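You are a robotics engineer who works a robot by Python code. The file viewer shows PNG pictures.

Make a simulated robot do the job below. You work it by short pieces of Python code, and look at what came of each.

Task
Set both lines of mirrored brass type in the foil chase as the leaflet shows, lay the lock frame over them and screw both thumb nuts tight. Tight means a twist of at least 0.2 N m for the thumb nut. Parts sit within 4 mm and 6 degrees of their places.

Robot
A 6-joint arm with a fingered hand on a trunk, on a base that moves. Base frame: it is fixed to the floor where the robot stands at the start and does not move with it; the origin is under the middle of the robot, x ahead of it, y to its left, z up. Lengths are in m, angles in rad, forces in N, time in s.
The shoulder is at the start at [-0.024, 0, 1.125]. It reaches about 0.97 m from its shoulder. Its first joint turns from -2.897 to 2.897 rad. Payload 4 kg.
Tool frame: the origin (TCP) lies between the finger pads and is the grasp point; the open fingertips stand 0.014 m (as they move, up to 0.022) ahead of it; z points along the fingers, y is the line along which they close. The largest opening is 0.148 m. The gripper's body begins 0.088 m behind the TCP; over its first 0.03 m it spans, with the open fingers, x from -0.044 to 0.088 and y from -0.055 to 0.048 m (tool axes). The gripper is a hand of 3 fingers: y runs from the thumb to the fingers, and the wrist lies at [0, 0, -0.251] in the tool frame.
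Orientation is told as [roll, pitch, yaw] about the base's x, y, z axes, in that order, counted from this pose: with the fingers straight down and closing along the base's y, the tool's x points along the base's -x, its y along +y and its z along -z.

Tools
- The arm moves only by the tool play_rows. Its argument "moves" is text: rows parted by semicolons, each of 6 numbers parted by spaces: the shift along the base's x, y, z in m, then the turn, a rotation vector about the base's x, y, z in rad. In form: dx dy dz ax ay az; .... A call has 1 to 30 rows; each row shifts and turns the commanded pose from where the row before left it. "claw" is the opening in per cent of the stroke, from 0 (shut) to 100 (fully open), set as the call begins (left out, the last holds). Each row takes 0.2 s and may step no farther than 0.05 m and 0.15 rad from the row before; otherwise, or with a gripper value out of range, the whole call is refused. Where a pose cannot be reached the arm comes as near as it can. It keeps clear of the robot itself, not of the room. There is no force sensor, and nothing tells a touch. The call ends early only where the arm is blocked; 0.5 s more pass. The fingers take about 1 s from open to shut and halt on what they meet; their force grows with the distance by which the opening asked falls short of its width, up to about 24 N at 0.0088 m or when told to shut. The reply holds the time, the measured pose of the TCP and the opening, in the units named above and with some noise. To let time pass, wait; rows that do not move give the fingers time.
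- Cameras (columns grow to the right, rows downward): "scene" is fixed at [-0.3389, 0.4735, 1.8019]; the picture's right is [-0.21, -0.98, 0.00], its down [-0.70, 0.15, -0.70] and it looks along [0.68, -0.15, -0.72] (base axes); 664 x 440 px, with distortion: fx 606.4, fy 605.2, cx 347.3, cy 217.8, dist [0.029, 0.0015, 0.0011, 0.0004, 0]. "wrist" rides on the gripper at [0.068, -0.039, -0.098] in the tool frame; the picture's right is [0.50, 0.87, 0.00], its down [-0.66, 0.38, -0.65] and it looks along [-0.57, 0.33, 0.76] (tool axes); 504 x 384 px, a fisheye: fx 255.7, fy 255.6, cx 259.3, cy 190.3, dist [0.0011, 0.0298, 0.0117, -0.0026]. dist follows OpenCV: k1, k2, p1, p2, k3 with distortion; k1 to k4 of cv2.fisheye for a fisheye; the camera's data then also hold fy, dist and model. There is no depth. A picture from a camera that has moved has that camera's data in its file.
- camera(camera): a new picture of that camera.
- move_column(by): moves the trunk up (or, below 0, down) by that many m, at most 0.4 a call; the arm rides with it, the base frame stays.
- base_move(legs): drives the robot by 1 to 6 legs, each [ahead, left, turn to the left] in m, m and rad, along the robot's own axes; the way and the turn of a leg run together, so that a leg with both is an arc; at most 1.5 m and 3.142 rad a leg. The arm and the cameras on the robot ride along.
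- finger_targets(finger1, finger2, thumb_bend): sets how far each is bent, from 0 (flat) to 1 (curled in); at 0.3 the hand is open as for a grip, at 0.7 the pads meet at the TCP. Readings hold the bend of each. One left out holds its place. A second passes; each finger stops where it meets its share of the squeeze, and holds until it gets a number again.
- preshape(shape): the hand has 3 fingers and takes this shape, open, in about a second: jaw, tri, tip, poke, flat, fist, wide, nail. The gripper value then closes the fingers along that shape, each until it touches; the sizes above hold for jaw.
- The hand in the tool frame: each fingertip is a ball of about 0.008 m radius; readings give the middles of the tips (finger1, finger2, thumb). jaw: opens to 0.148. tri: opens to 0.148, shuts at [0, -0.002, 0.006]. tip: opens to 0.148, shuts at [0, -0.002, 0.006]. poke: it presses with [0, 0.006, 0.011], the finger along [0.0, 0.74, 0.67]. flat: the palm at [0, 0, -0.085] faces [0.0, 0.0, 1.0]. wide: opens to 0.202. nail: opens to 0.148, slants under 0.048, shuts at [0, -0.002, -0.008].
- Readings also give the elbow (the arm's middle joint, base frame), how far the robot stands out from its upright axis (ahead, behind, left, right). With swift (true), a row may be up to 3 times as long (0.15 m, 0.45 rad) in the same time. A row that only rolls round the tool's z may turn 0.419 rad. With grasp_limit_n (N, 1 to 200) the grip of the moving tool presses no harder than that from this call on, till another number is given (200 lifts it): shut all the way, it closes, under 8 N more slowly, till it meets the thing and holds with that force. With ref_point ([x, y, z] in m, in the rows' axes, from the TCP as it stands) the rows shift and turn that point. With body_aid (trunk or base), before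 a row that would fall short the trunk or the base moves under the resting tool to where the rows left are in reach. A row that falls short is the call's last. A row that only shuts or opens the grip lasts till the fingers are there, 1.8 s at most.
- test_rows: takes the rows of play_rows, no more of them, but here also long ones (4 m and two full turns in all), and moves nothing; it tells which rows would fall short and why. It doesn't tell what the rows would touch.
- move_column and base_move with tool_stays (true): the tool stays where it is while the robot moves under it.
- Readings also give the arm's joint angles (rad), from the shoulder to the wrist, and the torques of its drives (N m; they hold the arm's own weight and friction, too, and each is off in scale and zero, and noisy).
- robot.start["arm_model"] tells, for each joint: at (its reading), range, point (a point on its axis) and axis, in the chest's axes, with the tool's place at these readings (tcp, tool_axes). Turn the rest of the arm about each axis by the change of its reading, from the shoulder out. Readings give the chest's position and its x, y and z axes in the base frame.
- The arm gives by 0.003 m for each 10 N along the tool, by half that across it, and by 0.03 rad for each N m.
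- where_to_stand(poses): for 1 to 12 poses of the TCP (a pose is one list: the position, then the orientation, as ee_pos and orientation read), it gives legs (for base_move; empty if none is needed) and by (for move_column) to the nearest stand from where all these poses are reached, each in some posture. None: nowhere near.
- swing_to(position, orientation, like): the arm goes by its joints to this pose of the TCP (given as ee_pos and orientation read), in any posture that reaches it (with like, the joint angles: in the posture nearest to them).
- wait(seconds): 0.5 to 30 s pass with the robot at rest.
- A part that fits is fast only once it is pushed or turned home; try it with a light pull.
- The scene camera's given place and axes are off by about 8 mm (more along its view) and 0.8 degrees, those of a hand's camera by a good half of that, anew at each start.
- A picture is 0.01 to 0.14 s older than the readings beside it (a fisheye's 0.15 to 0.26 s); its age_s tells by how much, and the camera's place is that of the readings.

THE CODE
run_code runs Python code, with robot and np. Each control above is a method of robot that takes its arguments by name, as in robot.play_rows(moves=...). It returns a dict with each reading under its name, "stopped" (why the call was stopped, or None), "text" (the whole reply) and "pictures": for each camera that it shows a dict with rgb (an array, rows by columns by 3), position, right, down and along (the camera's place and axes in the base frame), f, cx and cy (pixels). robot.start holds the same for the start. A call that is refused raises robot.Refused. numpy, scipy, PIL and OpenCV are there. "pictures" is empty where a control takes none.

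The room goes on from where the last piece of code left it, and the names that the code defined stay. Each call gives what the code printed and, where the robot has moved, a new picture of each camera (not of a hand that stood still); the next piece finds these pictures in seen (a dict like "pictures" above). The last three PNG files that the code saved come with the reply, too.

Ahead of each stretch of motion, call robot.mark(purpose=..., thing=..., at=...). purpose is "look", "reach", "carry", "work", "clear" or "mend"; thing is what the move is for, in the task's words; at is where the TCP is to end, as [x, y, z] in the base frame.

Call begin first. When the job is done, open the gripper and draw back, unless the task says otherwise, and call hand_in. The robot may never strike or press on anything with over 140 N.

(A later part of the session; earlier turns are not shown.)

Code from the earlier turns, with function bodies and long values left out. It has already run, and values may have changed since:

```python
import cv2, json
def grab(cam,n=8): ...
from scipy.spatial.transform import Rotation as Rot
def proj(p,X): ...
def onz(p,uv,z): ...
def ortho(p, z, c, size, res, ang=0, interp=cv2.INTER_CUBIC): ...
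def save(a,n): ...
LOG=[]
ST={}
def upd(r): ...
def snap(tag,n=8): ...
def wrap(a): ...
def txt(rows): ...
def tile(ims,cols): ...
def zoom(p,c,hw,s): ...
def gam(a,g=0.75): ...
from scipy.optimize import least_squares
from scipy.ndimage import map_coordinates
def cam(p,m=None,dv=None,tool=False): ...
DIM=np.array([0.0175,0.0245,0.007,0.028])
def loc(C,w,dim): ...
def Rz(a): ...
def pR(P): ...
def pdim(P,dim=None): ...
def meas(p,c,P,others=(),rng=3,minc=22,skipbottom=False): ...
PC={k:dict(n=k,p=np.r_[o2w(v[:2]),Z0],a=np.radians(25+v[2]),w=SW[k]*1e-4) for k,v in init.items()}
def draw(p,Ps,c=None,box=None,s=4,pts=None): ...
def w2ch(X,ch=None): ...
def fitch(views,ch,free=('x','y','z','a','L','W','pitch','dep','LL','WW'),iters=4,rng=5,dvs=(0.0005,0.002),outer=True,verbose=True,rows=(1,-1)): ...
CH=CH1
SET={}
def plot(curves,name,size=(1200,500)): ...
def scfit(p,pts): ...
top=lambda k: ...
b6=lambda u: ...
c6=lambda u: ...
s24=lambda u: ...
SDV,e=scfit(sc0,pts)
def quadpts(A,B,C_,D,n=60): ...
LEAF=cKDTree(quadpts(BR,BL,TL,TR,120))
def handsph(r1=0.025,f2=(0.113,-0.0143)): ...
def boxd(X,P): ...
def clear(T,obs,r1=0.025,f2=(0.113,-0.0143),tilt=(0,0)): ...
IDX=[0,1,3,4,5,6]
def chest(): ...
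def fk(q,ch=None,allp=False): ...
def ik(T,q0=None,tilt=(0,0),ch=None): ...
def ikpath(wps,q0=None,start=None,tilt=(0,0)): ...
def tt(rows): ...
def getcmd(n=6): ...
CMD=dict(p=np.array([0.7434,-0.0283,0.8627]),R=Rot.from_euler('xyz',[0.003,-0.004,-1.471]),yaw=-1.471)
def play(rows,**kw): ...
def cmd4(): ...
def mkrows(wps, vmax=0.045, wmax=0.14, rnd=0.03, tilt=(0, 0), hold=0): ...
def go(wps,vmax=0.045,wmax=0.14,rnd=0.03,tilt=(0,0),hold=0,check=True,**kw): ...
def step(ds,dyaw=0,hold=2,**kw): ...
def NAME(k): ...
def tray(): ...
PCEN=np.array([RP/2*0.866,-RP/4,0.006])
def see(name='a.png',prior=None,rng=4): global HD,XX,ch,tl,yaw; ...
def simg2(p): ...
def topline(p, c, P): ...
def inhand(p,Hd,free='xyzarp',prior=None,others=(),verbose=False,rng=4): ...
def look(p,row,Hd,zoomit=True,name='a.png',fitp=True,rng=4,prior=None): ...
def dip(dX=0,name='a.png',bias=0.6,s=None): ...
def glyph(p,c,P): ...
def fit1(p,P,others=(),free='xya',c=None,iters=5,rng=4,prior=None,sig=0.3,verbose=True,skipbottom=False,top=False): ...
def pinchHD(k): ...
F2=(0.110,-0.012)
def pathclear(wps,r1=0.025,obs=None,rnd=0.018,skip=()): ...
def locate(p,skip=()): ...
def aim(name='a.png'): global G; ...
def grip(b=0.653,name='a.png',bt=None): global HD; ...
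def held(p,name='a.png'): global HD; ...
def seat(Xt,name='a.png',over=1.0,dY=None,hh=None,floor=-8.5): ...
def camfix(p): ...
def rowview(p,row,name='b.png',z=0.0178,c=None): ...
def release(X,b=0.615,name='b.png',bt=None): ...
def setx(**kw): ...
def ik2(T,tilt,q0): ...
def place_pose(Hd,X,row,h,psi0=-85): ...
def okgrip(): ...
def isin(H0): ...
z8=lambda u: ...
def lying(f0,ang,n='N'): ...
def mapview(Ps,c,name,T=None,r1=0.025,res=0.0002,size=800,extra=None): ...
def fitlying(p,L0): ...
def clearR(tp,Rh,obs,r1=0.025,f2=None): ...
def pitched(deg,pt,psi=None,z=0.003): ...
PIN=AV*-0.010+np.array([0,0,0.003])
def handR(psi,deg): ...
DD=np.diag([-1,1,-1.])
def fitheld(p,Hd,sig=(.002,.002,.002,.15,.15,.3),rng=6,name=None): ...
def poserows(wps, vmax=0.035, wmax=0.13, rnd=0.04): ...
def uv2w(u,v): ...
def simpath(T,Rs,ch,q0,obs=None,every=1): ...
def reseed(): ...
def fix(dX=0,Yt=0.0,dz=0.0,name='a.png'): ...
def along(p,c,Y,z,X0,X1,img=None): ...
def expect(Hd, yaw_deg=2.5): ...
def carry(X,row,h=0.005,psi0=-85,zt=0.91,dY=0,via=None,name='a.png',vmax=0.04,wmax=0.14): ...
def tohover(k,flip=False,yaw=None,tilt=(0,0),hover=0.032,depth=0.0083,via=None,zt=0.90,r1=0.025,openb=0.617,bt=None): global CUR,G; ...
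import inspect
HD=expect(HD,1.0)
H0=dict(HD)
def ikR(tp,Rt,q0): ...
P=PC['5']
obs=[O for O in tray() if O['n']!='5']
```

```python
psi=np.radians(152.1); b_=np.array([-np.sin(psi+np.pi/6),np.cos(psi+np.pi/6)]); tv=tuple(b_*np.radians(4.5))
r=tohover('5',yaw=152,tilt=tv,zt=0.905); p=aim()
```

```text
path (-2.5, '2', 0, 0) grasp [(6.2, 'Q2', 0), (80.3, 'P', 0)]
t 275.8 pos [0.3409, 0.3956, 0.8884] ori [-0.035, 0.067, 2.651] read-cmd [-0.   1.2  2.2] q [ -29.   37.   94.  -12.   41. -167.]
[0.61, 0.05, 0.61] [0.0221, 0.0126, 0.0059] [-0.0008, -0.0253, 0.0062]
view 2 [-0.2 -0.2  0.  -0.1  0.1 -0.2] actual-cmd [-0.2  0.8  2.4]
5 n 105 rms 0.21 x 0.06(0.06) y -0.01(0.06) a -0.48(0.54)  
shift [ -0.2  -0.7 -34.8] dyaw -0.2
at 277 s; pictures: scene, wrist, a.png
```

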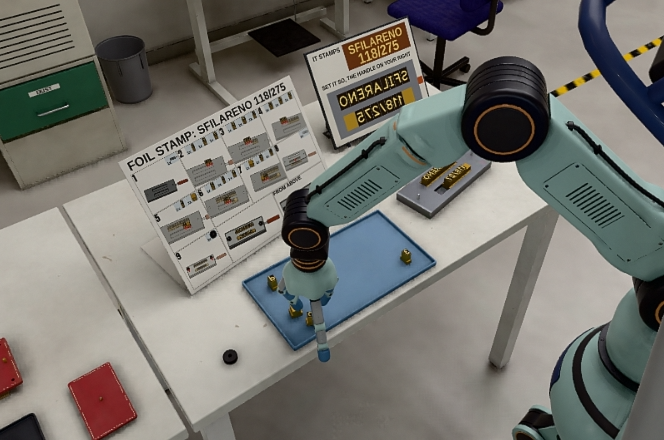

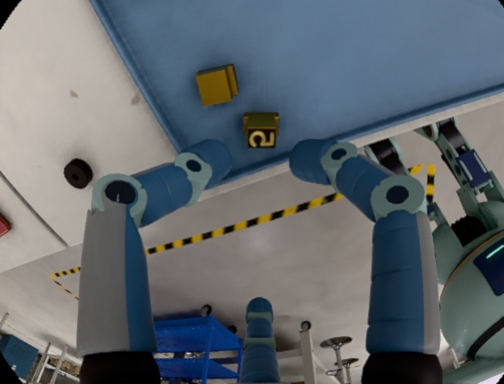

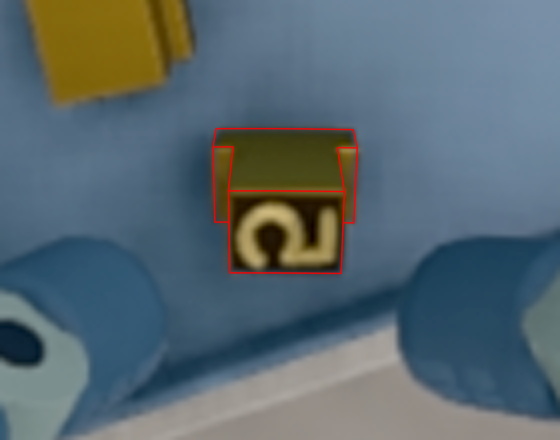

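```python
p=grip(b=0.657,name='b.png'); okgrip(); HD=expect(HD,0.5); p=carry(-0.0328-0.006,-1,dY=-0.001)
```

```text
t 277.8 pos [0.3402, 0.395, 0.8517] ori [-0.035, 0.067, 2.649] read-cmd [-0.5  1.3  0.3] q [ -29.   41.   94.  -13.   37. -166.]
[0.65, 0.05, 0.64] 0.0156
view 1 [ 0.3 -0.7  0.6 -0.3  0.1 -0.2] actual-cmd [-0.5  0.8  1. ]
5 n 81 rms 0.19 x -0.36(0.05) y -0.25(0.08) a -0.94(0.47)  
in hand a,b,z [-9.8  0.2 23.6]
t 286.8 pos [0.658, 0.0213, 0.8754] ori [-0.038, 0.067, -1.485] read-cmd [0.7 1.4 0.5] q [26. 42. 86. 10. 47. -1.]
few points 5
chase shift [-0.53  0.66  0.66] -0.04 77 | foot X -40.17 dY -0.79 h 5.09 yaw 0.38 leanX 0.2 leanY -0.2
actual-cmd [ 0.5  0.6 -0.2]
at 287 s; pictures: scene, wrist, b.png, a.png
```

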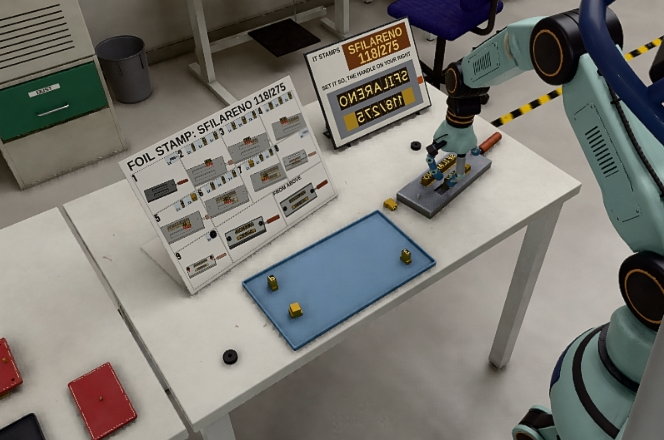

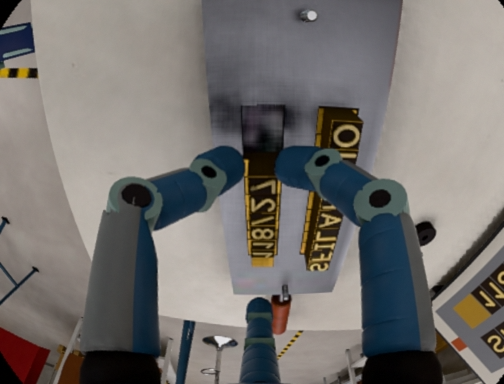

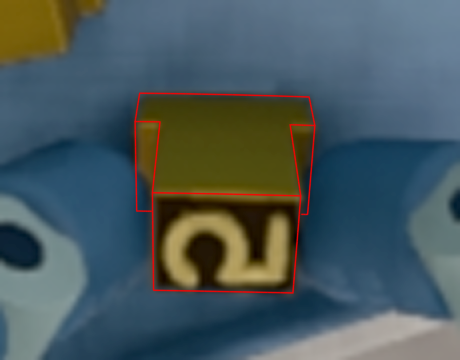

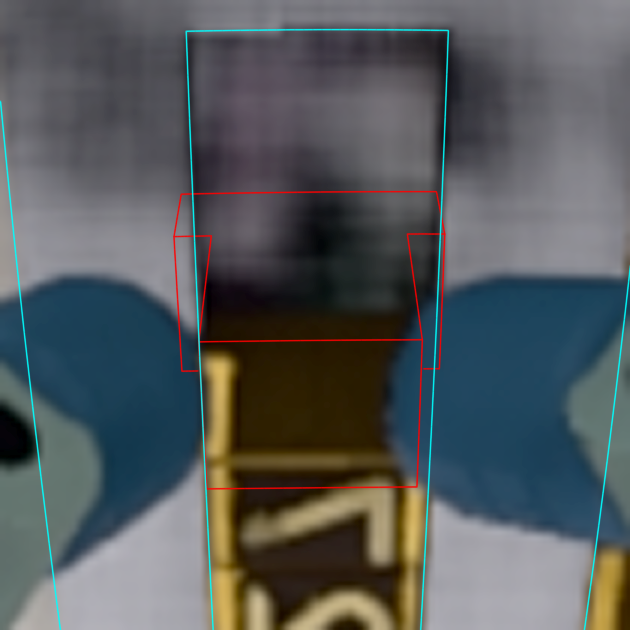

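```python
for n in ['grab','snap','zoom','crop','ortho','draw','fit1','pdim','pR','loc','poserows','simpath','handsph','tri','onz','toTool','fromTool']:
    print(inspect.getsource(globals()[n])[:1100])
sc=grab('scene',12); sc['dv']=SDV
print(ST['bend'],ST['fingertips'])
```

```text
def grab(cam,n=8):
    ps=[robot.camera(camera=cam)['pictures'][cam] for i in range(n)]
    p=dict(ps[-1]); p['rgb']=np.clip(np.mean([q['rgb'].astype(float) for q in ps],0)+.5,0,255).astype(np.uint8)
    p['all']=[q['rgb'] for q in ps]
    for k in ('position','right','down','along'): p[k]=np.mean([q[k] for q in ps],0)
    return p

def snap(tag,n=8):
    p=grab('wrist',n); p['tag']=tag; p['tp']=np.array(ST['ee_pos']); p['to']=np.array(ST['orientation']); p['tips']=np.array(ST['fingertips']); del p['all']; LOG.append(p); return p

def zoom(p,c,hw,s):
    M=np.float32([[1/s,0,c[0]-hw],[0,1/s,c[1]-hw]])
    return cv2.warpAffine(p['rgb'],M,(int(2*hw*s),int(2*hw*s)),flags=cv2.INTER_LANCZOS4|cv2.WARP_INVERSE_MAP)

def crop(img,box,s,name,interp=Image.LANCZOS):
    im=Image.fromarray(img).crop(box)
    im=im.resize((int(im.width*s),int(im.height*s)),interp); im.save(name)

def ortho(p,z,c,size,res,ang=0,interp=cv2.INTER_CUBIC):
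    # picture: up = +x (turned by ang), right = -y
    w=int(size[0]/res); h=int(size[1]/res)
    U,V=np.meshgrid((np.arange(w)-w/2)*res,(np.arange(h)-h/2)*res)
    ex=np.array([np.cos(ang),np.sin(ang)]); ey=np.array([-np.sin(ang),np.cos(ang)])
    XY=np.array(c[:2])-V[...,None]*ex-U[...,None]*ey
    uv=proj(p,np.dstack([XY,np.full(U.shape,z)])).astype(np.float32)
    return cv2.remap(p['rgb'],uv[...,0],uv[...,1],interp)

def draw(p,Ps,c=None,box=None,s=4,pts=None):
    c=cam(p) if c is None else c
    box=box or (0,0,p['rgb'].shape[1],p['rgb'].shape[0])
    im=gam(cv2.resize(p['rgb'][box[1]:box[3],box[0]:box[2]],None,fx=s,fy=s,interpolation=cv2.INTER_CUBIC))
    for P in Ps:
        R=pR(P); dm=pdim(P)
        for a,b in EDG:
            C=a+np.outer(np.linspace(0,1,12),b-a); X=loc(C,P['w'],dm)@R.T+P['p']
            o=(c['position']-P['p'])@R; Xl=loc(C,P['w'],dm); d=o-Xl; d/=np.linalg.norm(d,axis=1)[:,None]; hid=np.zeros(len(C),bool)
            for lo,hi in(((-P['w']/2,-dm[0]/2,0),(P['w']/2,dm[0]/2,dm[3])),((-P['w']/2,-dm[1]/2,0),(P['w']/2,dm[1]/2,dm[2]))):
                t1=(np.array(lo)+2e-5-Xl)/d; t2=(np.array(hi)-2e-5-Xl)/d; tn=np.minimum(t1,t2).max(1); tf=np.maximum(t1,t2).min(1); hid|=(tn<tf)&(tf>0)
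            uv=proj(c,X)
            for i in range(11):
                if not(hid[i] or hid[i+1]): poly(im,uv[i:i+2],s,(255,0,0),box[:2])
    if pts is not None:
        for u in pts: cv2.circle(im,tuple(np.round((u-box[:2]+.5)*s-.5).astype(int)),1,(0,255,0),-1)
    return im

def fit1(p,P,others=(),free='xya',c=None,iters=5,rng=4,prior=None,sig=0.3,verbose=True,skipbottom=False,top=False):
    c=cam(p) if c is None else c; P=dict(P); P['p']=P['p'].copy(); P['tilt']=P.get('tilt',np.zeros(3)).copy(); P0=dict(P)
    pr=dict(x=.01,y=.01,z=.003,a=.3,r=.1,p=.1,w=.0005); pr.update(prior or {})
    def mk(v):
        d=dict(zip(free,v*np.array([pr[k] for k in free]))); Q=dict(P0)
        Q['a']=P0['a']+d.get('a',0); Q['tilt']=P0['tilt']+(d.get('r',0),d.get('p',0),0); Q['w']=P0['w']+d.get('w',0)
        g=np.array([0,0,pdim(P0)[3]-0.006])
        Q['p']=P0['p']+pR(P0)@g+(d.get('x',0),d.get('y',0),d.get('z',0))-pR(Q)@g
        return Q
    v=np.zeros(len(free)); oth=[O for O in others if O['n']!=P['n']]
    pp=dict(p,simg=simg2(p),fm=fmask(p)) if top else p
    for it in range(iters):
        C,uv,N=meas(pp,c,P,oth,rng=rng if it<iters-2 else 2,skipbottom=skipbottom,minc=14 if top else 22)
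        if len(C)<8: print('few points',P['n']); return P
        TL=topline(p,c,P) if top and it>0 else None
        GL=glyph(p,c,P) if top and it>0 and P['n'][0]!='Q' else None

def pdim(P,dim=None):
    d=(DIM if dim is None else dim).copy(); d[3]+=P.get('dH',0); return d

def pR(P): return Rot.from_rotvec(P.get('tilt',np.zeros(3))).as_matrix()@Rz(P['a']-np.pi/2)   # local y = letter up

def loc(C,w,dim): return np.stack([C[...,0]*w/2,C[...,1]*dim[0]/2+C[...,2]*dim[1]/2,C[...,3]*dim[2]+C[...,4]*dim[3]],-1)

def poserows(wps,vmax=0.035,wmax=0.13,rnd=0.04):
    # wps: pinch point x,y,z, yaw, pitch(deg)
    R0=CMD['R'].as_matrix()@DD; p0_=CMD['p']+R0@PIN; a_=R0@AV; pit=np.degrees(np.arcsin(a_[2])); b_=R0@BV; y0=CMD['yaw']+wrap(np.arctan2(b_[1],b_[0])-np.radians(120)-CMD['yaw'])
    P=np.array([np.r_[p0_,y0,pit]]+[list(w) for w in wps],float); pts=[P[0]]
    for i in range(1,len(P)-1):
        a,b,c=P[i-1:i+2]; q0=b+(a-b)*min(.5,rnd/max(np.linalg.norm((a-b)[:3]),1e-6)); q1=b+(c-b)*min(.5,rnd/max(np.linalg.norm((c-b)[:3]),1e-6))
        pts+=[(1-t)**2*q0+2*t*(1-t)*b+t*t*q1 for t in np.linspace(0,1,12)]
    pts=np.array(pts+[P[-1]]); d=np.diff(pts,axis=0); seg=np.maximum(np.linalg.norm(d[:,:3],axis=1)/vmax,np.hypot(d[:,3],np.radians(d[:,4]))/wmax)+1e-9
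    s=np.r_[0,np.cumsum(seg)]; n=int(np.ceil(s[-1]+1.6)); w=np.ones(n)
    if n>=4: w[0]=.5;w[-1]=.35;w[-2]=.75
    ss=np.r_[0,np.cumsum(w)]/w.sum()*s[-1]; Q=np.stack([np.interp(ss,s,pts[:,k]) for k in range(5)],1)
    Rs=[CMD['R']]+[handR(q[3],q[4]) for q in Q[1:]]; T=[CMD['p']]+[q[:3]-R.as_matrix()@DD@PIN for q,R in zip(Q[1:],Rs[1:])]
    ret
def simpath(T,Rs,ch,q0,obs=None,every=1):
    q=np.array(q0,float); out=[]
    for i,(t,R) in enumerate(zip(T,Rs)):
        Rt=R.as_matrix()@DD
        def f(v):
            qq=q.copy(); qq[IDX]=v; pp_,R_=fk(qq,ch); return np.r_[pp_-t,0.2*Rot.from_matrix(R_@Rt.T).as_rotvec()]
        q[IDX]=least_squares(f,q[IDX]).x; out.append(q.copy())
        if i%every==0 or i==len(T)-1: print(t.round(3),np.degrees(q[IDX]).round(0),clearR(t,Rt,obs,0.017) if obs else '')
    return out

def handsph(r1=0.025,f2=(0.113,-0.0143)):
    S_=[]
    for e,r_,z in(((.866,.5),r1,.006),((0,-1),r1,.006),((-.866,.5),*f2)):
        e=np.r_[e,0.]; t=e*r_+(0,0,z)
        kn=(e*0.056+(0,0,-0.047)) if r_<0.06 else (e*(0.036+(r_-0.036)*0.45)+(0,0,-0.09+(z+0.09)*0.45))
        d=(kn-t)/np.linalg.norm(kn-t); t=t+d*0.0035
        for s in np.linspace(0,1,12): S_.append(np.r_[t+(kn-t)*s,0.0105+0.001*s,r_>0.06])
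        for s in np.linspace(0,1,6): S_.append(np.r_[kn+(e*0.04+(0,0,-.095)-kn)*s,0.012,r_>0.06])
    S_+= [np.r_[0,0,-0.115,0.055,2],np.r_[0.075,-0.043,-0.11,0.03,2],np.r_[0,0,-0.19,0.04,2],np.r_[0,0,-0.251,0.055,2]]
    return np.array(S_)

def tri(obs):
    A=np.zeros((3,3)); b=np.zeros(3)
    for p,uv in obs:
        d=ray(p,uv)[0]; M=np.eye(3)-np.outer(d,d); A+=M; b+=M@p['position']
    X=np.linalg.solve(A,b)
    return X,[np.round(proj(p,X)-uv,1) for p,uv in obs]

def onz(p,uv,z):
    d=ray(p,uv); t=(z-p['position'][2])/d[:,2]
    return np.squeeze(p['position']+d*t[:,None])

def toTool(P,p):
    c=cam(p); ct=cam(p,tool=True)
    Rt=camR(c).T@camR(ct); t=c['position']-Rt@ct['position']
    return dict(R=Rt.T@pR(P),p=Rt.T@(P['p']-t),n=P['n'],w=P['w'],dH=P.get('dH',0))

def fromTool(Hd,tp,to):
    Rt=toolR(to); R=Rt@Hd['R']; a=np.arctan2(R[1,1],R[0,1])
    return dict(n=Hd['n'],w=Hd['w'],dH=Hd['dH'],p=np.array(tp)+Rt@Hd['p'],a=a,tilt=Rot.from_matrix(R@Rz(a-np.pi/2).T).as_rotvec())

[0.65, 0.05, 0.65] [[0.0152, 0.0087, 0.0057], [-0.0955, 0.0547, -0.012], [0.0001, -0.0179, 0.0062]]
at 287 s; pictures: none, as the robot has not moved
```

```python
scc=cam(sc)
a=zoom(sc,(391,205),22,20); save(gam(a),'a.png')
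X5=onz(scc,np.array([[390.5,205.]]),0.827+0.008); print(X5,w2ch(X5))
b=ortho(scc,0.835,X5,(0.25,0.2),0.00025,ang=CH['a']); save(gam(b),'b.png')
print(DIM)
```

```text
[0.63341519 0.1615075  0.835     ] [-0.1564727   0.03972849 -0.0118998 ]
[0.01648388 0.02279287 0.00900177 0.02747696]
at 287 s; pictures: a.png, b.png
```

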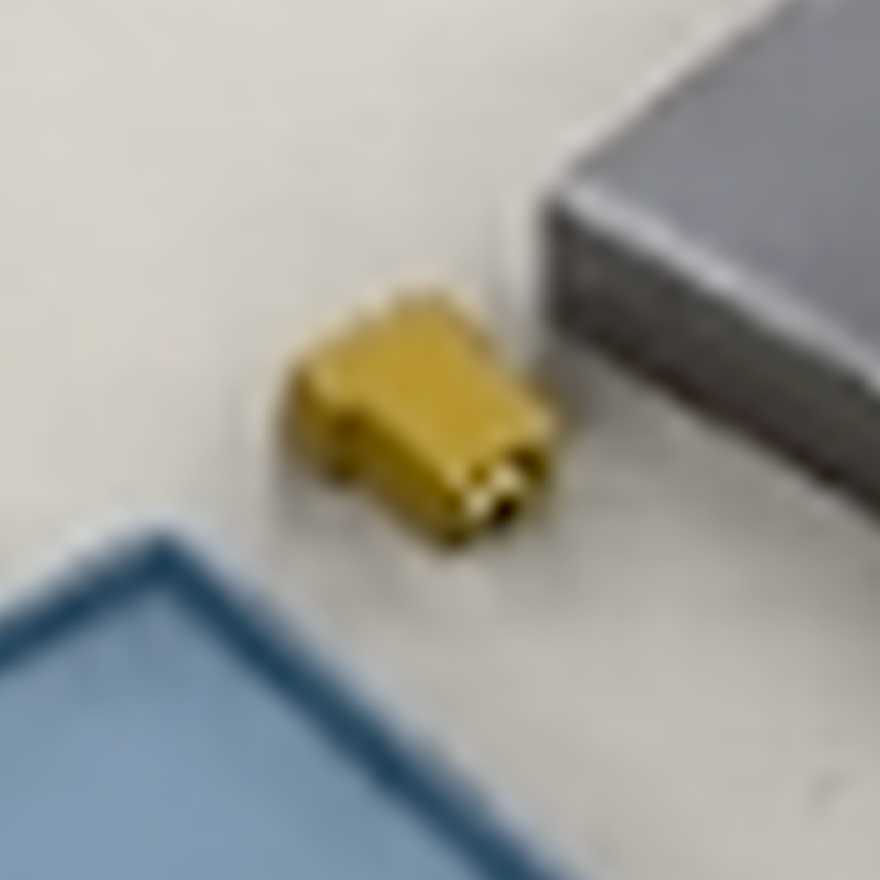

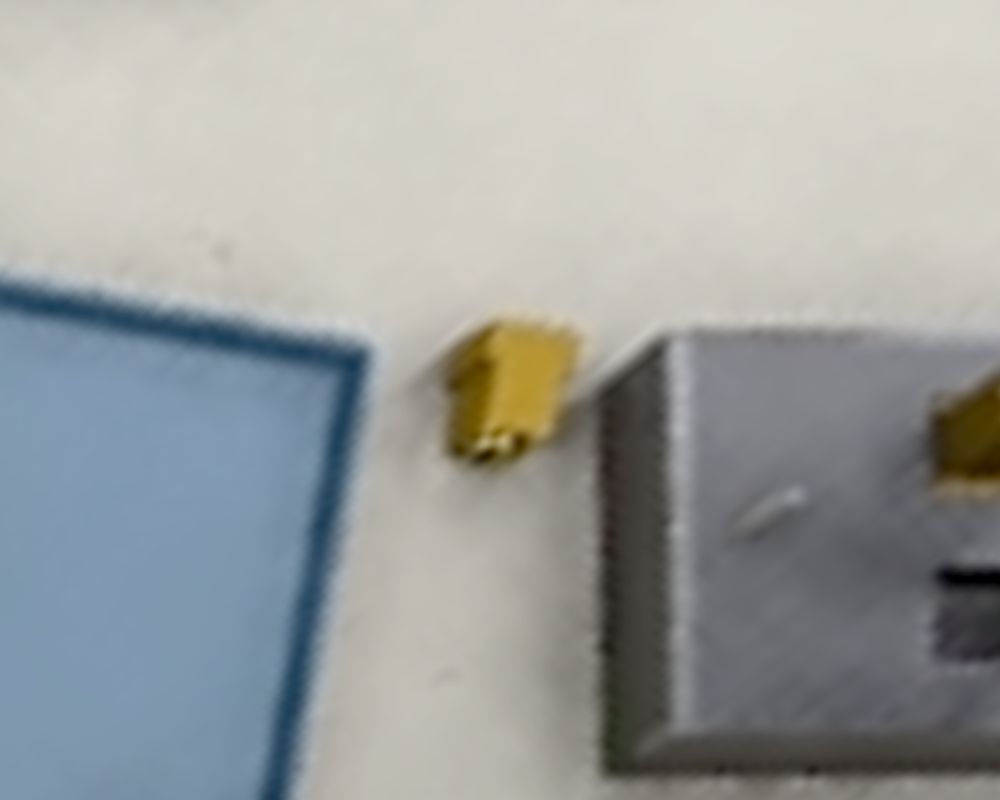

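```python
import linecache
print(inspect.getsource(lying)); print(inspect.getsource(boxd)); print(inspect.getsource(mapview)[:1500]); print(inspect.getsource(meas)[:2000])
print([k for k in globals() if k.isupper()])
for u in((379.3,209.3),(436.5,265),(295,348.5),(242.5,282.5)):
    print([w2ch(onz(scc,np.array([u]),z)).round(4)[:2] for z in(0.835,0.84)])
print([(P['n'],w2ch(P['p']).round(3)) for P in tray()])
```

```text
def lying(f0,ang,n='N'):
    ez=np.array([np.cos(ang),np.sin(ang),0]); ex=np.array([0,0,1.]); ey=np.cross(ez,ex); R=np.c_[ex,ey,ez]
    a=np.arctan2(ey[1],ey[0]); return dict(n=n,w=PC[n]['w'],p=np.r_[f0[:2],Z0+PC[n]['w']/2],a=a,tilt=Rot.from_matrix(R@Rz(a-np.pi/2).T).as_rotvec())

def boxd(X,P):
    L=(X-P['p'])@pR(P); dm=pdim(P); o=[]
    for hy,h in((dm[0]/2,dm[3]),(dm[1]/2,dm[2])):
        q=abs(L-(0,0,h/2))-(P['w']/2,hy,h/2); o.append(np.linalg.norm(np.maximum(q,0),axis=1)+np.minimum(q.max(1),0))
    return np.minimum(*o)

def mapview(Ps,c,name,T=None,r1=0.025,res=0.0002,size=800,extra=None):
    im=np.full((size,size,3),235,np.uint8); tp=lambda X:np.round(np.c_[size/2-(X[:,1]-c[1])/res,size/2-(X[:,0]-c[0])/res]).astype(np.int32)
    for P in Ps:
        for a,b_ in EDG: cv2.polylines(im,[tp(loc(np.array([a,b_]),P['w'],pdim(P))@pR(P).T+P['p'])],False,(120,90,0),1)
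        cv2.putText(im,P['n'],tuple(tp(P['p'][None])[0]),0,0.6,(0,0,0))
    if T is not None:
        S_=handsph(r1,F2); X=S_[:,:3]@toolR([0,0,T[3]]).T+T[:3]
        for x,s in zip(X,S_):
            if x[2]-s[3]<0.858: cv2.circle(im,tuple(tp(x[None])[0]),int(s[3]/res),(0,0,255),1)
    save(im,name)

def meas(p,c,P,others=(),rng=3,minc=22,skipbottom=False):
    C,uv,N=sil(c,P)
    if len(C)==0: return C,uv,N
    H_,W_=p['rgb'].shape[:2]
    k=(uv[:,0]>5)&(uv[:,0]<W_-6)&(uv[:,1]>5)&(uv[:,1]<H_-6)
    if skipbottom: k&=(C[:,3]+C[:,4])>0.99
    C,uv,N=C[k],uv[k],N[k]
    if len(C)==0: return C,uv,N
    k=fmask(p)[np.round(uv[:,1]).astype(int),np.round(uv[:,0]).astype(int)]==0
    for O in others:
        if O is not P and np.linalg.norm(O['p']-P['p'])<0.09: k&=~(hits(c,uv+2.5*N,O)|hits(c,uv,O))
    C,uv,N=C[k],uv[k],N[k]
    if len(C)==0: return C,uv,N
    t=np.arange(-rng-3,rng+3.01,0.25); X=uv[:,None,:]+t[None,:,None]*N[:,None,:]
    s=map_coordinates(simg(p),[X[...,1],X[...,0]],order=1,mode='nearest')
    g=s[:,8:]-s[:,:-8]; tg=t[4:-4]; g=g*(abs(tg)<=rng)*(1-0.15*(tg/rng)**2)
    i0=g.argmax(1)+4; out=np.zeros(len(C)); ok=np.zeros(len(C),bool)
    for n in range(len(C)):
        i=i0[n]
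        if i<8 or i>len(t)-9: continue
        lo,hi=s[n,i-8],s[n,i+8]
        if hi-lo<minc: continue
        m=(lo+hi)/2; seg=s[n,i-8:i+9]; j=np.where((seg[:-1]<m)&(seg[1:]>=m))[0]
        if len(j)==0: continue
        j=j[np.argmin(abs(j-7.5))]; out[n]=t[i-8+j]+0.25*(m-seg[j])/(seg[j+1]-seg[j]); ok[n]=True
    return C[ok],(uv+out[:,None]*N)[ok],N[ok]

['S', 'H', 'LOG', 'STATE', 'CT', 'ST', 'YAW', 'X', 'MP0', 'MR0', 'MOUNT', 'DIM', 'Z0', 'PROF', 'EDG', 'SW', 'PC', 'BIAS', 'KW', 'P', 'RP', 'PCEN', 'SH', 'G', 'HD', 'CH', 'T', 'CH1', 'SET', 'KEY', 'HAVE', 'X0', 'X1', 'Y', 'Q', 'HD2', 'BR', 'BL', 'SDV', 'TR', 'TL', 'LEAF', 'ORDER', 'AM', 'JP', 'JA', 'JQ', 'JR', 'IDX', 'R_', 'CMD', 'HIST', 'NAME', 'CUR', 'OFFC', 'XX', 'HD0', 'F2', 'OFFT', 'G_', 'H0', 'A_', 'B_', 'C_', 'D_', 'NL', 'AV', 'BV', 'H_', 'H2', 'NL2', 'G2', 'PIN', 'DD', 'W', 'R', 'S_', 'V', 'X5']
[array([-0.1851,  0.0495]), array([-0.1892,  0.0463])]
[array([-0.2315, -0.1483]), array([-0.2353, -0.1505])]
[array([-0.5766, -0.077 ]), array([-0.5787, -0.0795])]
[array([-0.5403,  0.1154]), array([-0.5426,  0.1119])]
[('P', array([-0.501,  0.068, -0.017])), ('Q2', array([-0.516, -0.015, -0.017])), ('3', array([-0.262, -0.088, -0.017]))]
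at 287 s; pictures: none, as the robot has not moved
```

```python
ZT=0.8269
def lying(f0,ang,n='5'):
    ez=np.array([np.cos(ang),np.sin(ang),0]); ex=np.array([0,0,1.]); ey=np.cross(ez,ex); R=np.c_[ex,ey,ez]
    a=np.arctan2(ey[1],ey[0]); return dict(n=n,w=PC[n]['w'],dH=0,p=np.r_[f0[:2],ZT+PC[n]['w']/2],a=a,tilt=Rot.from_matrix(R@Rz(a-np.pi/2).T).as_rotvec())
ang=np.radians(205); L5=lying(X5-0.0137*np.array([np.cos(ang),np.sin(ang),0]),ang)
sc['tp']=np.array(ST['ee_pos']); sc['tips']=np.array(ST['fingertips'])
def fitlying2(p,L0,c=None,others=(),rng=6):
    c=c or cam(p); a0=np.arctan2(*pR(L0)[1::-1,2]); mk=lambda v:lying(L0['p']+(v[0]*1e-3,v[1]*1e-3,0),a0+v[2]*0.01,L0['n']); v=np.zeros(3)
    for it in range(6):
        C,uv,N=meas(p,c,mk(v),others,rng=rng if it<3 else 2)
        def f(v):
            Q=mk(v); e=((proj(c,loc(C,Q['w'],pdim(Q))@pR(Q).T+Q['p'])-uv)*N).sum(1)/0.4; return np.sign(e)*np.sqrt(2*np.log1p(e*e/2))
        v=least_squares(f,v).x
    Q=mk(v); ez=pR(Q)[:,2]; print('lying',len(C),v.round(1),'foot',(w2ch(Q['p'])*1000).round(1),'head',(w2ch(Q['p']+ez*0.0275)*1000).round(1),'ang',np.degrees(np.arctan2(ez[1],ez[0])).round(1)%360); return Q
sc['fm']=np.zeros(sc['rgb'].shape[:2],np.uint8)
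L5=fitlying2(sc,L5,scc,rng=3)
save(draw(sc,[L5],c=scc,box=(370,185,414,225),s=20),'a.png')
```

```text
lying 20 [ 3.1 -1.4 -3.3] foot [-151.    54.9  -13.4] head [-157.    28.1  -13.4] ang 203.1
at 287 s; pictures: a.png
```

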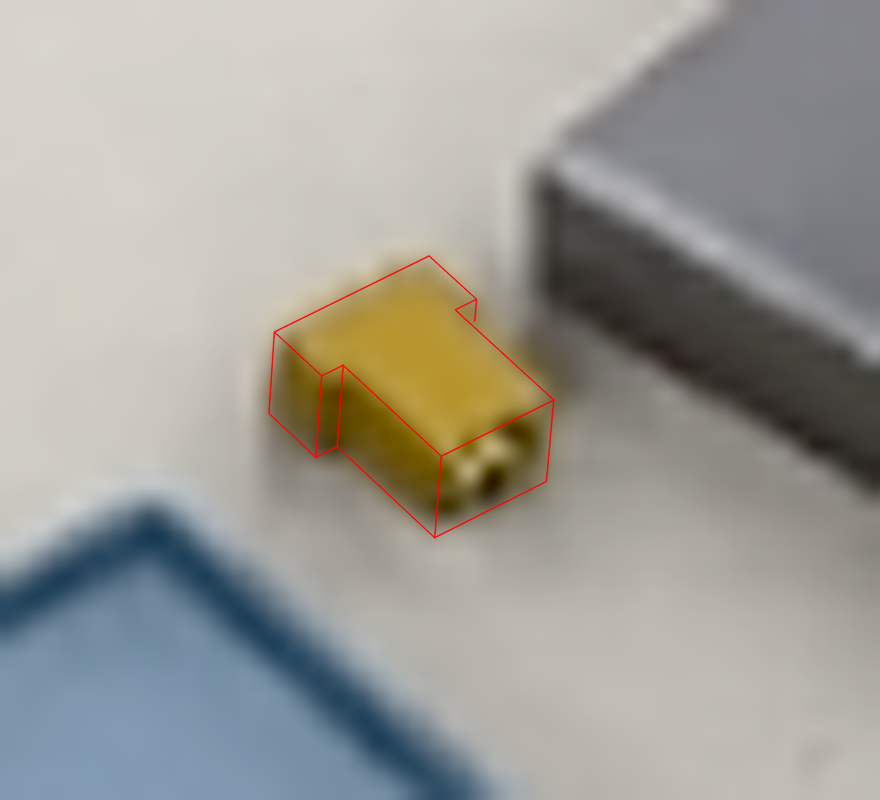

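```python
def gbox(X,lo,hi):
    lo=np.array(lo);hi=np.array(hi); q=abs(X-(lo+hi)/2)-(hi-lo)/2; return np.linalg.norm(np.maximum(q,0),axis=1)+np.minimum(q.max(1),0)
TC=np.array([[-0.187,0.048],[-0.2335,-0.1495],[-0.578,-0.078],[-0.5415,0.1135]])
def envd(Xw):
    X=np.array([w2ch(x) for x in Xw]); out={}
    out['chase']=gbox(X,(-.125,-.05,-.02),(.125,.05,0))
    out['stud']=np.minimum(gbox(X,(-.111,-.003,0),(-.105,.003,.022)),gbox(X,(.105,-.003,0),(.111,.003,.022)))
    ds=[]
    for a,b in zip(TC,np.roll(TC,-1,0)):
        e=(b-a)/np.linalg.norm(b-a); L=np.c_[(X[:,:2]-a)@e,(X[:,:2]-a)@(-e[1],e[0]),X[:,2]]
        ds.append(gbox(L,(0,-.002,-.02),(np.linalg.norm(b-a),.002,-0.008)))
    out['rim']=np.min(ds,0)
    u=Xw[:,:2]@uv2w(1,0); out['table']=gbox(np.c_[u,Xw[:,2]],(0.439,0.78),(1.12,ZT))
    return out
def clr(tp,Rh,r1,obs=(),f2=None):
    S_=handsph(r1,f2 or F2); X=S_[:,:3]@Rh.T+tp; o={k:(round(float((d-S_[:,3]).min())*1000,1),int(S_[(d-S_[:,3]).argmin(),4])) for k,d in envd(X).items()}
    for O in obs: o[O['n']]=round(float((boxd(X,O)-S_[:,3]).min())*1000,1)
    o['leaf']=round(float((LEAF.query(X)[0]-S_[:,3]).min())*1000,1)
    return o
ez=pR(L5)[:,2]; ang=np.arctan2(ez[1],ez[0]); psi2=ang-np.pi/6; print(np.degrees(psi2))
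for sh,r1,s in((0,0.025,0.020),(0,0.019,0.020),(0,0.014,0.039),(0,0.014,0.045),(0.03,0.025,0.02),(0.04,0.025,0.02),(0.05,0.025,0.02)):
    L=lying(L5['p']-ez*sh,ang); pt=L['p']+ez*s; pt[2]=ZT+0.0095
    Rh=handR(psi2,5).as_matrix()@DD; tp=pt-Rh@PIN
    print(sh,r1,s,clr(tp,Rh,r1,[L,PC['3']]))
```

```text
-186.88413595239837
0 0.025 0.02 {'chase': (-8.9, 0), 'stud': (25.9, 0), 'rim': (-4.2, 0), 'table': (-1.3, 0), '5': 3.5, '3': 64.5, 'leaf': 84.4}
0 0.019 0.02 {'chase': (-6.8, 0), 'stud': (26.2, 0), 'rim': (-0.6, 0), 'table': (-1.2, 0), '5': -0.6, '3': 64.5, 'leaf': 84.4}
0 0.014 0.039 {'chase': (-1.0, 0), 'stud': (10.8, 0), 'rim': (2.5, 0), 'table': (-1.1, 0), '5': 3.8, '3': 61.9, 'leaf': 95.4}
0 0.014 0.045 {'chase': (-0.0, 0), 'stud': (5.9, 0), 'rim': (2.6, 0), 'table': (-1.1, 0), '5': 8.8, '3': 61.7, 'leaf': 99.2}
0.03 0.025 0.02 {'chase': (2.5, 0), 'stud': (50.8, 1), 'rim': (17.4, 0), 'table': (-1.3, 0), '5': 3.5, '3': 77.3, 'leaf': 70.1}
0.04 0.025 0.02 {'chase': (12.2, 0), 'stud': (47.5, 1), 'rim': (26.9, 0), 'table': (-1.3, 0), '5': 3.5, '3': 83.3, 'leaf': 63.3}
0.05 0.025 0.02 {'chase': (22.0, 0), 'stud': (44.8, 1), 'rim': (30.8, 1), 'table': (-1.3, 0), '5': 3.5, '3': 90.0, 'leaf': 55.7}
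at 287 s; pictures: none, as the robot has not moved
```

```python
LIM=np.degrees(np.array(ST['arm_model']['range']))[IDX]; print(LIM.T.round(0))
for v_ in(-0.14,-0.2,-0.26):
  for aez in(205,225,240):
    an=np.radians(aez); ez_=np.array([np.cos(an),np.sin(an),0]); pt=np.r_[uv2w(0.475,v_),ZT+0.0105]; L=lying(pt-ez_*0.020,an)
    q=np.array(ST['joint angles']); psiA=an-np.pi-np.pi/6
    for deg in(0,30,50,65):
        Rh=handR(psiA,deg).as_matrix()@DD; tp=pt-Rh@PIN; q,e=ikR(tp,Rh,q)
    print(v_,aez,np.degrees(q[IDX]).round(0),round(e,4),clr(tp,Rh,0.025,[L,PC['3']]))
```

```text
[[-164.  -84.    2. -164. -115. -172.]
 [ 164.  118.  147.  164.  115.  172.]]
-0.14 205 [ 12.  54. 149.  -0. -96. -59.] 0.0 {'chase': (76.0, 0), 'stud': (123.3, 1), 'rim': (6.2, 0), 'table': (-3.1, 0), '5': 4.4, '3': 57.5, 'leaf': 274.0}
-0.14 225 [ 30.  53. 146. -36. -87. -72.] 0.0 {'chase': (68.1, 0), 'stud': (117.7, 0), 'rim': (23.0, 0), 'table': (-3.1, 0), '5': 4.4, '3': 64.3, 'leaf': 273.4}
-0.14 240 [ 38.  51. 139. -58. -77. -72.] 0.0 {'chase': (62.8, 0), 'stud': (112.5, 0), 'rim': (28.4, 0), 'table': (-3.1, 0), '5': 4.4, '3': 68.8, 'leaf': 274.6}
-0.2 205 [ 27.  54. 148. -15. -94. -64.] 0.0 {'chase': (76.3, 0), 'stud': (121.5, 1), 'rim': (60.4, 0), 'table': (-3.1, 0), '5': 4.4, '3': 110.8, 'leaf': 293.9}
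-0.2 225 [ 42.  52. 142. -47. -82. -72.] 0.0 {'chase': (76.4, 0), 'stud': (121.5, 1), 'rim': (82.5, 0), 'table': (-3.1, 0), '5': 4.4, '3': 123.0, 'leaf': 295.6}
-0.2 240 [  48.   51.  134.  112.   74. -248.] 0.0 {'chase': (70.5, 0), 'stud': (119.2, 0), 'rim': (88.3, 0), 'table': (-3.1, 0), '5': 4.4, '3': 127.0, 'leaf': 295.4}
-0.26 205 [ 40.  53. 145. -27. -88. -67.] 0.0 {'chase': (86.9, 0), 'stud': (137.8, 0), 'rim': (119.0, 0), 'table': (-3.1, 0), '5': 4.4, '3': 164.8, 'leaf': 323.5}
-0.26 225 [  52.   52.  136.  123.   77. -248.] 0.0 {'chase': (87.4, 0), 'stud': (138.4, 1), 'rim': (142.0, 0), 'table': (-3.1, 0), '5': 4.4, '3': 182.5, 'leaf': 327.2}
-0.26 240 [  55.   52.  127.  102.   72. -242.] 0.0 {'chase': (81.5, 0), 'stud': (137.8, 1), 'rim': (148.2, 0), 'table': (-3.1, 0), '5': 4.4, '3': 186.3, 'leaf': 325.6}
at 287 s; pictures: none, as the robot has not moved
```

```python
for v_ in(-0.14,-0.2,-0.26,-0.32):
  for aez in(150,160,170,180,190):
    an=np.radians(aez); ez_=np.array([np.cos(an),np.sin(an),0]); pt=np.r_[uv2w(0.475,v_),ZT+0.0125]; L=lying(pt-ez_*0.020,an)
    q=np.array(ST['joint angles']); psiA=an-np.pi-np.pi/6; qs=[]
    for deg in range(0,66,5):
        Rh=handR(psiA,deg).as_matrix()@DD; tp=pt-Rh@PIN; q,e=ikR(tp,Rh,q); qs.append(np.degrees(q[IDX]))
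    qs=np.array(qs); c_=clr(tp,Rh,0.025,[PC['3']])
    print(v_,aez,qs[0].round(0),qs[-1].round(0),'min|j6|',abs(qs[:,4]).min().round(0),c_['rim'],c_['table'],c_['3'],c_['chase'])
```

```text
-0.14 150 [ 14.  31. 118.   4.  23. -11.] [-18.  49. 127. -96.  68. 124.] min|j6| 16.0 (-8.1, 0) (-1.1, 0) 8.7 (68.9, 0)
-0.14 160 [ 13.  31. 118.   4.  23. -20.] [ -17.   49.  134. -110.   70.  130.] min|j6| 13.0 (-8.1, 0) (-1.1, 0) 14.4 (72.8, 0)
-0.14 170 [ 13.  31. 118.   4.  24. -30.] [ -14.   50.  140. -123.   75.  134.] min|j6| 10.0 (-8.0, 0) (-1.1, 0) 23.6 (76.9, 0)
-0.14 180 [ 13.  31. 118.   4.  24. -40.] [ -10.   51.  144. -138.   82.  135.] min|j6| 6.0 (-7.4, 0) (-1.1, 0) 35.2 (80.9, 0)
-0.14 190 [ 13.  31. 118.   4.  24. -50.] [  -2.   52.  148. -154.   90.  133.] min|j6| 3.0 (-6.4, 0) (-1.1, 0) 46.1 (82.0, 0)
-0.2 150 [ 21.  32. 117.   7.  24. -20.] [ -10.   48.  132. -107.   68.  128.] min|j6| 13.0 (14.3, 2) (-1.1, 0) 53.7 (58.0, 0)
-0.2 160 [ 21.  32. 117.   7.  24. -30.] [  -7.   49.  138. -121.   73.  133.] min|j6| 10.0 (29.0, 0) (-1.1, 0) 69.0 (60.5, 0)
-0.2 170 [ 21.  32. 117.   7.  24. -40.] [  -3.   50.  143. -135.   79.  136.] min|j6| 6.0 (34.1, 0) (-1.1, 0) 75.5 (63.3, 0)
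-0.2 180 [ 21.  32. 117.   7.  24. -50.] [   4.   52.  146. -150.   87.  134.] min|j6| 3.0 (39.6, 0) (-1.1, 0) 83.2 (66.6, 0)
-0.2 190 [ 21.  32. 117.   6.  24. -59.] [ 12.  53. 149.  13. -93. -51.] min|j6| 1.0 (45.9, 0) (-1.1, 0) 93.3 (70.3, 0)
-0.26 150 [ 29.  33. 115.   8.  26. -29.] [   0.   49.  135. -118.   70.  131.] min|j6| 11.0 (51.2, 2) (-1.1, 0) 99.0 (66.0, 0)
-0.26 160 [ 29.  33. 114.   8.  26. -39.] [   4.   49.  140. -132.   75.  134.] min|j6| 8.0 (72.3, 2) (-1.1, 0) 115.4 (71.5, 0)
-0.26 170 [ 28.  33. 114.   8.  26. -49.] [  10.   51.  144. -147.   83.  134.] min|j6| 4.0 (87.6, 2) (-1.1, 0) 132.6 (74.2, 0)
-0.26 180 [ 28.  33. 114.   8.  26. -58.] [ 18.  52. 146.  17. -89. -50.] min|j6| 3.0 (99.3, 0) (-1.1, 0) 140.0 (77.5, 0)
-0.26 190 [ 28.  33. 114.   8.  26. -68.] [  27.   53.  147.  179.   92. -237.] min|j6| 4.0 (105.7, 0) (-1.1, 0) 148.7 (81.1, 0)
-0.32 150 [ 36.  35. 110.   9.  28. -37.] [  11.   49.  136. -128.   71.  131.] min|j6| 9.0 (105.2, 2) (-1.1, 0) 140.5 (77.0, 0)
-0.32 160 [ 36.  36. 110.   9.  29. -47.] [  16.   50.  140. -144.   77.  133.] min|j6| 5.0 (125.1, 2) (-1.1, 0) 167.5 (82.5, 0)
-0.32 170 [ 35.  36. 110.   9.  29. -56.] [ 23.  51. 143.  21. -83. -49.] min|j6| 3.0 (140.5, 2) (-1.1, 0) 184.4 (85.2, 0)
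-0.32 180 [ 35.  36. 110.   9.  29. -66.] [  31.   52.  144.  184.   87. -234.] min|j6| 5.0 (157.2, 2) (-1.1, 0) 198.6 (88.5, 0)
-0.32 190 [ 35.  36. 110.   9.  29. -76.] [  40.   52.  144.  167.   88. -240.] min|j6| 8.0 (165.6, 0) (-1.1, 0) 206.5 (92.1, 0)
at 287 s; pictures: none, as the robot has not moved
```

```python
pp=[q for q in LOG if q['tag']=='pinch5'][-1]; P5=pp['occ'][0]
gx,gy=np.meshgrid(np.linspace(-.0066,.0066,67),np.linspace(-.0082,.0082,83))
def facepts(P,z=0.0283): return np.stack([gx,gy,np.full_like(gx,z)],-1)@pR(P).T+P['p']
uv=proj(cam(pp),facepts(P5)); tex=map_coordinates(pp['rgb'][...,1].astype(float),[uv[...,1],uv[...,0]],order=1)
sc2=grab('scene',40); g=sc2['rgb'].astype(float)
ims=[gam(zoom(sc2,(394,208.5),7,30))]
for flip in(0,1):
    t=tex if not flip else tex[::-1,::-1]
    uv=proj(scc,facepts(L5)); acc=np.zeros((420,420)); wt=np.zeros((420,420))
    U=np.round((uv-(394-7,208.5-7))*30).astype(int); np.add.at(acc,(U[...,1],U[...,0]),t); np.add.at(wt,(U[...,1],U[...,0]),1)
    o=[]
    for sg in(3,17):
        a=cv2.GaussianBlur(acc,(0,0),sg); w_=cv2.GaussianBlur(wt,(0,0),sg); W0=w_.max(); im=(a+(W0-w_).clip(0)*70)/W0; o.append(np.dstack([np.clip((im-30)*2,0,255)]*3).astype(np.uint8))
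    ims+=o
print('letter-up of model (flip 0), chase X comp',pR(L5)[:,1]@Rz(CH['a']-np.pi/2)[:,0])
save(tile([ims[0],ims[1],ims[2],ims[0],ims[3],ims[4]],3),'a.png')
```

```text
letter-up of model (flip 0), chase X comp -0.9765735967886522
at 287 s; pictures: a.png
```

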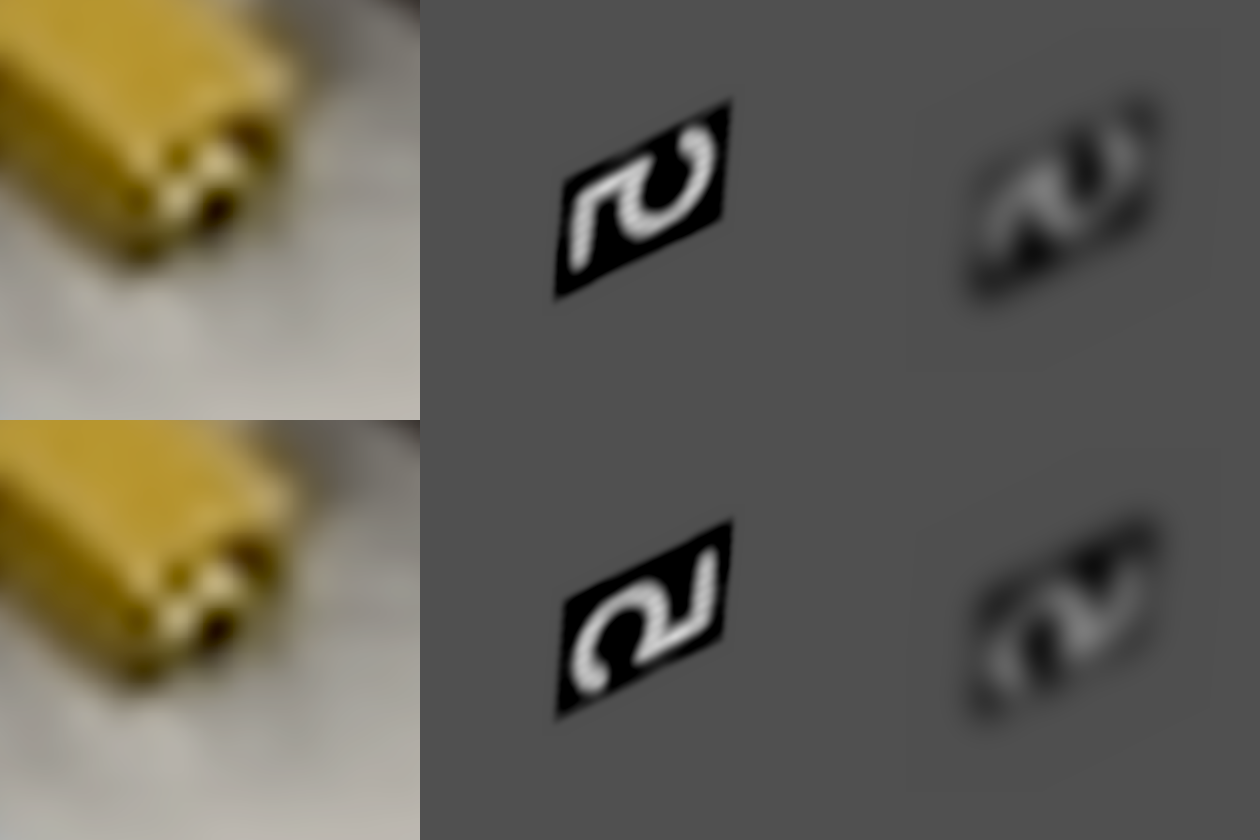

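```python
def avw(psi): return np.array([np.cos(psi+np.pi/6),np.sin(psi+np.pi/6),0])
def longpose(L,pit,h=0.0112):
    ez=pR(L)[:,2]; ang=np.arctan2(ez[1],ez[0]); psi=np.radians(-97)+wrap(ang-np.pi-np.radians(120)-np.radians(-97))
    c=L['p']+ez*0.014+avw(psi)*0.0022; return np.r_[c[:2],ZT+h,psi,pit]
def sim(T,Rs,r1,obs=(),every=1,q0=None):
    q=np.array(ST['joint angles'] if q0 is None else q0,float)
    for i,(t,R) in enumerate(zip(T,Rs)):
        Rt=R.as_matrix()@DD; q,e=ikR(t,Rt,q)
        if i%every==0 or i==len(T)-1:
            c_=clr(t,Rt,r1,[]); S_=handsph(r1,F2); X=S_[:,:3]@Rt.T+t
            o=min([(round(float((boxd(X,O)-S_[:,3]).min())*1000,1),O['n']) for O in obs]) if obs else ''
            print(i,(w2ch(t)*1000).round(0),np.degrees(q[IDX]).round(0),'ch',c_['chase'],'stud',c_['stud'][0],'rim',c_['rim'],'tab',c_['table'],'leaf',c_['leaf'],o)
    return q
g=longpose(L5,16); print(g)
pin=CMD['p']+CMD['R'].as_matrix()@DD@PIN
Wh=[(*pin[:2],0.897,CMD['yaw'],2),(*g[:2],0.897,g[3],16),(*g[:2],0.872,g[3],16)]
rows,T,Rs=poserows(Wh,rnd=0.015); OB=list(SET.values())+[PC['3']]
q=sim(T,Rs,0.029,OB)
print(clr(g[:3]-handR(g[3],16).as_matrix()@DD@PIN,handR(g[3],16).as_matrix()@DD,0.029,[L5,SET['N'],SET['E'],SET['O']]))
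```

```text
[ 0.6369109   0.1583927   0.8381     -1.69094717 16.        ]
0 [-27. -23.  28.] [26. 42. 86. 10. 47. -1.] ch (15.8, 0) stud 23.8 rim (141.9, 0) tab (35.8, 0) leaf 213.6 (1.5, 'N')
1 [-28. -23.  41.] [25. 40. 88.  6. 46.  3.] ch (28.3, 0) stud 35.3 rim (145.3, 0) tab (48.3, 0) leaf 215.7 (11.7, 'N')
2 [-47. -13.  54.] [21. 38. 89. -2. 45. 15.] ch (39.3, 0) stud 42.9 rim (130.5, 0) tab (59.3, 0) leaf 197.5 (20.7, 'O')
3 [-75.   2.  54.] [16. 38. 88. -8. 46. 26.] ch (39.0, 0) stud 25.9 rim (104.6, 0) tab (59.0, 0) leaf 168.8 (30.7, 'O')
4 [-102.   17.   55.] [ 12.  40.  85. -13.  48.  37.] ch (38.7, 0) stud 18.6 rim (81.6, 0) tab (58.7, 0) leaf 141.2 (53.1, 'O')
5 [-130.   32.   55.] [  7.  42.  82. -17.  52.  46.] ch (41.4, 0) stud 36.5 rim (61.3, 0) tab (58.4, 0) leaf 115.4 (67.2, 'E')
6 [-143.   39.   42.] [  5.  44.  79. -19.  53.  51.] ch (36.5, 0) stud 44.2 rim (41.2, 0) tab (44.3, 0) leaf 97.7 (56.2, 'O')
7 [-143.   39.   31.] [  5.  45.  79. -19.  52.  51.] ch (29.1, 0) stud 42.7 rim (32.6, 0) tab (33.3, 0) leaf 92.6 (45.2, 'O')
{'chase': (21.1, 0), 'stud': (39.9, 1), 'rim': (13.4, 0), 'table': (-0.6, 0), '5': 2.0, 'N': 11.5, 'E': 17.4, 'O': 11.3, 'leaf': 77.1}
at 287 s; pictures: none, as the robot has not moved
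```

```python
t=robot.test_rows(moves=txt(rows))['text']; assert t.startswith('every'),t
robot.mark(purpose='mend',thing='brass type 5',at=(T[-1]-(0,0,0.034)).round(4).tolist())
r=play(rows); r=upd(robot.finger_targets(finger1=0.588,thumb_bend=0.588)); print(r['fingertips'],r['bend'],r['ee_pos'],CMD['p'])
p=snap('hover5L',8); p['occ']=list(SET.values()); p['present']=[]
c2=fitch([p],CH,free=('x','y','z','a'),dvs=None,rng=6,verbose=False); print((w2ch(c2['o'])*1000).round(1),np.degrees(c2['a']-CH['a']))
L5=fitlying2(p,L5)
im=draw(p,[L5],box=(180,70,340,220),s=5); save(im,'a.png')
```

```text
[[0.0251, 0.0149, 0.0061], [-0.0955, 0.0547, -0.012], [-0.0004, -0.03, 0.0061]] [0.59, 0.05, 0.58] [0.6412, 0.1505, 0.8777] [0.64036556 0.15031492 0.87763687]
[-0.6  0.1 -0.9] -0.07498864530965263
lying 129 [0.8 1.8 2. ] foot [-152.    56.6  -13.4] head [-157.4   29.6  -13.4] ang 204.3
at 290 s; pictures: scene, wrist, a.png
```

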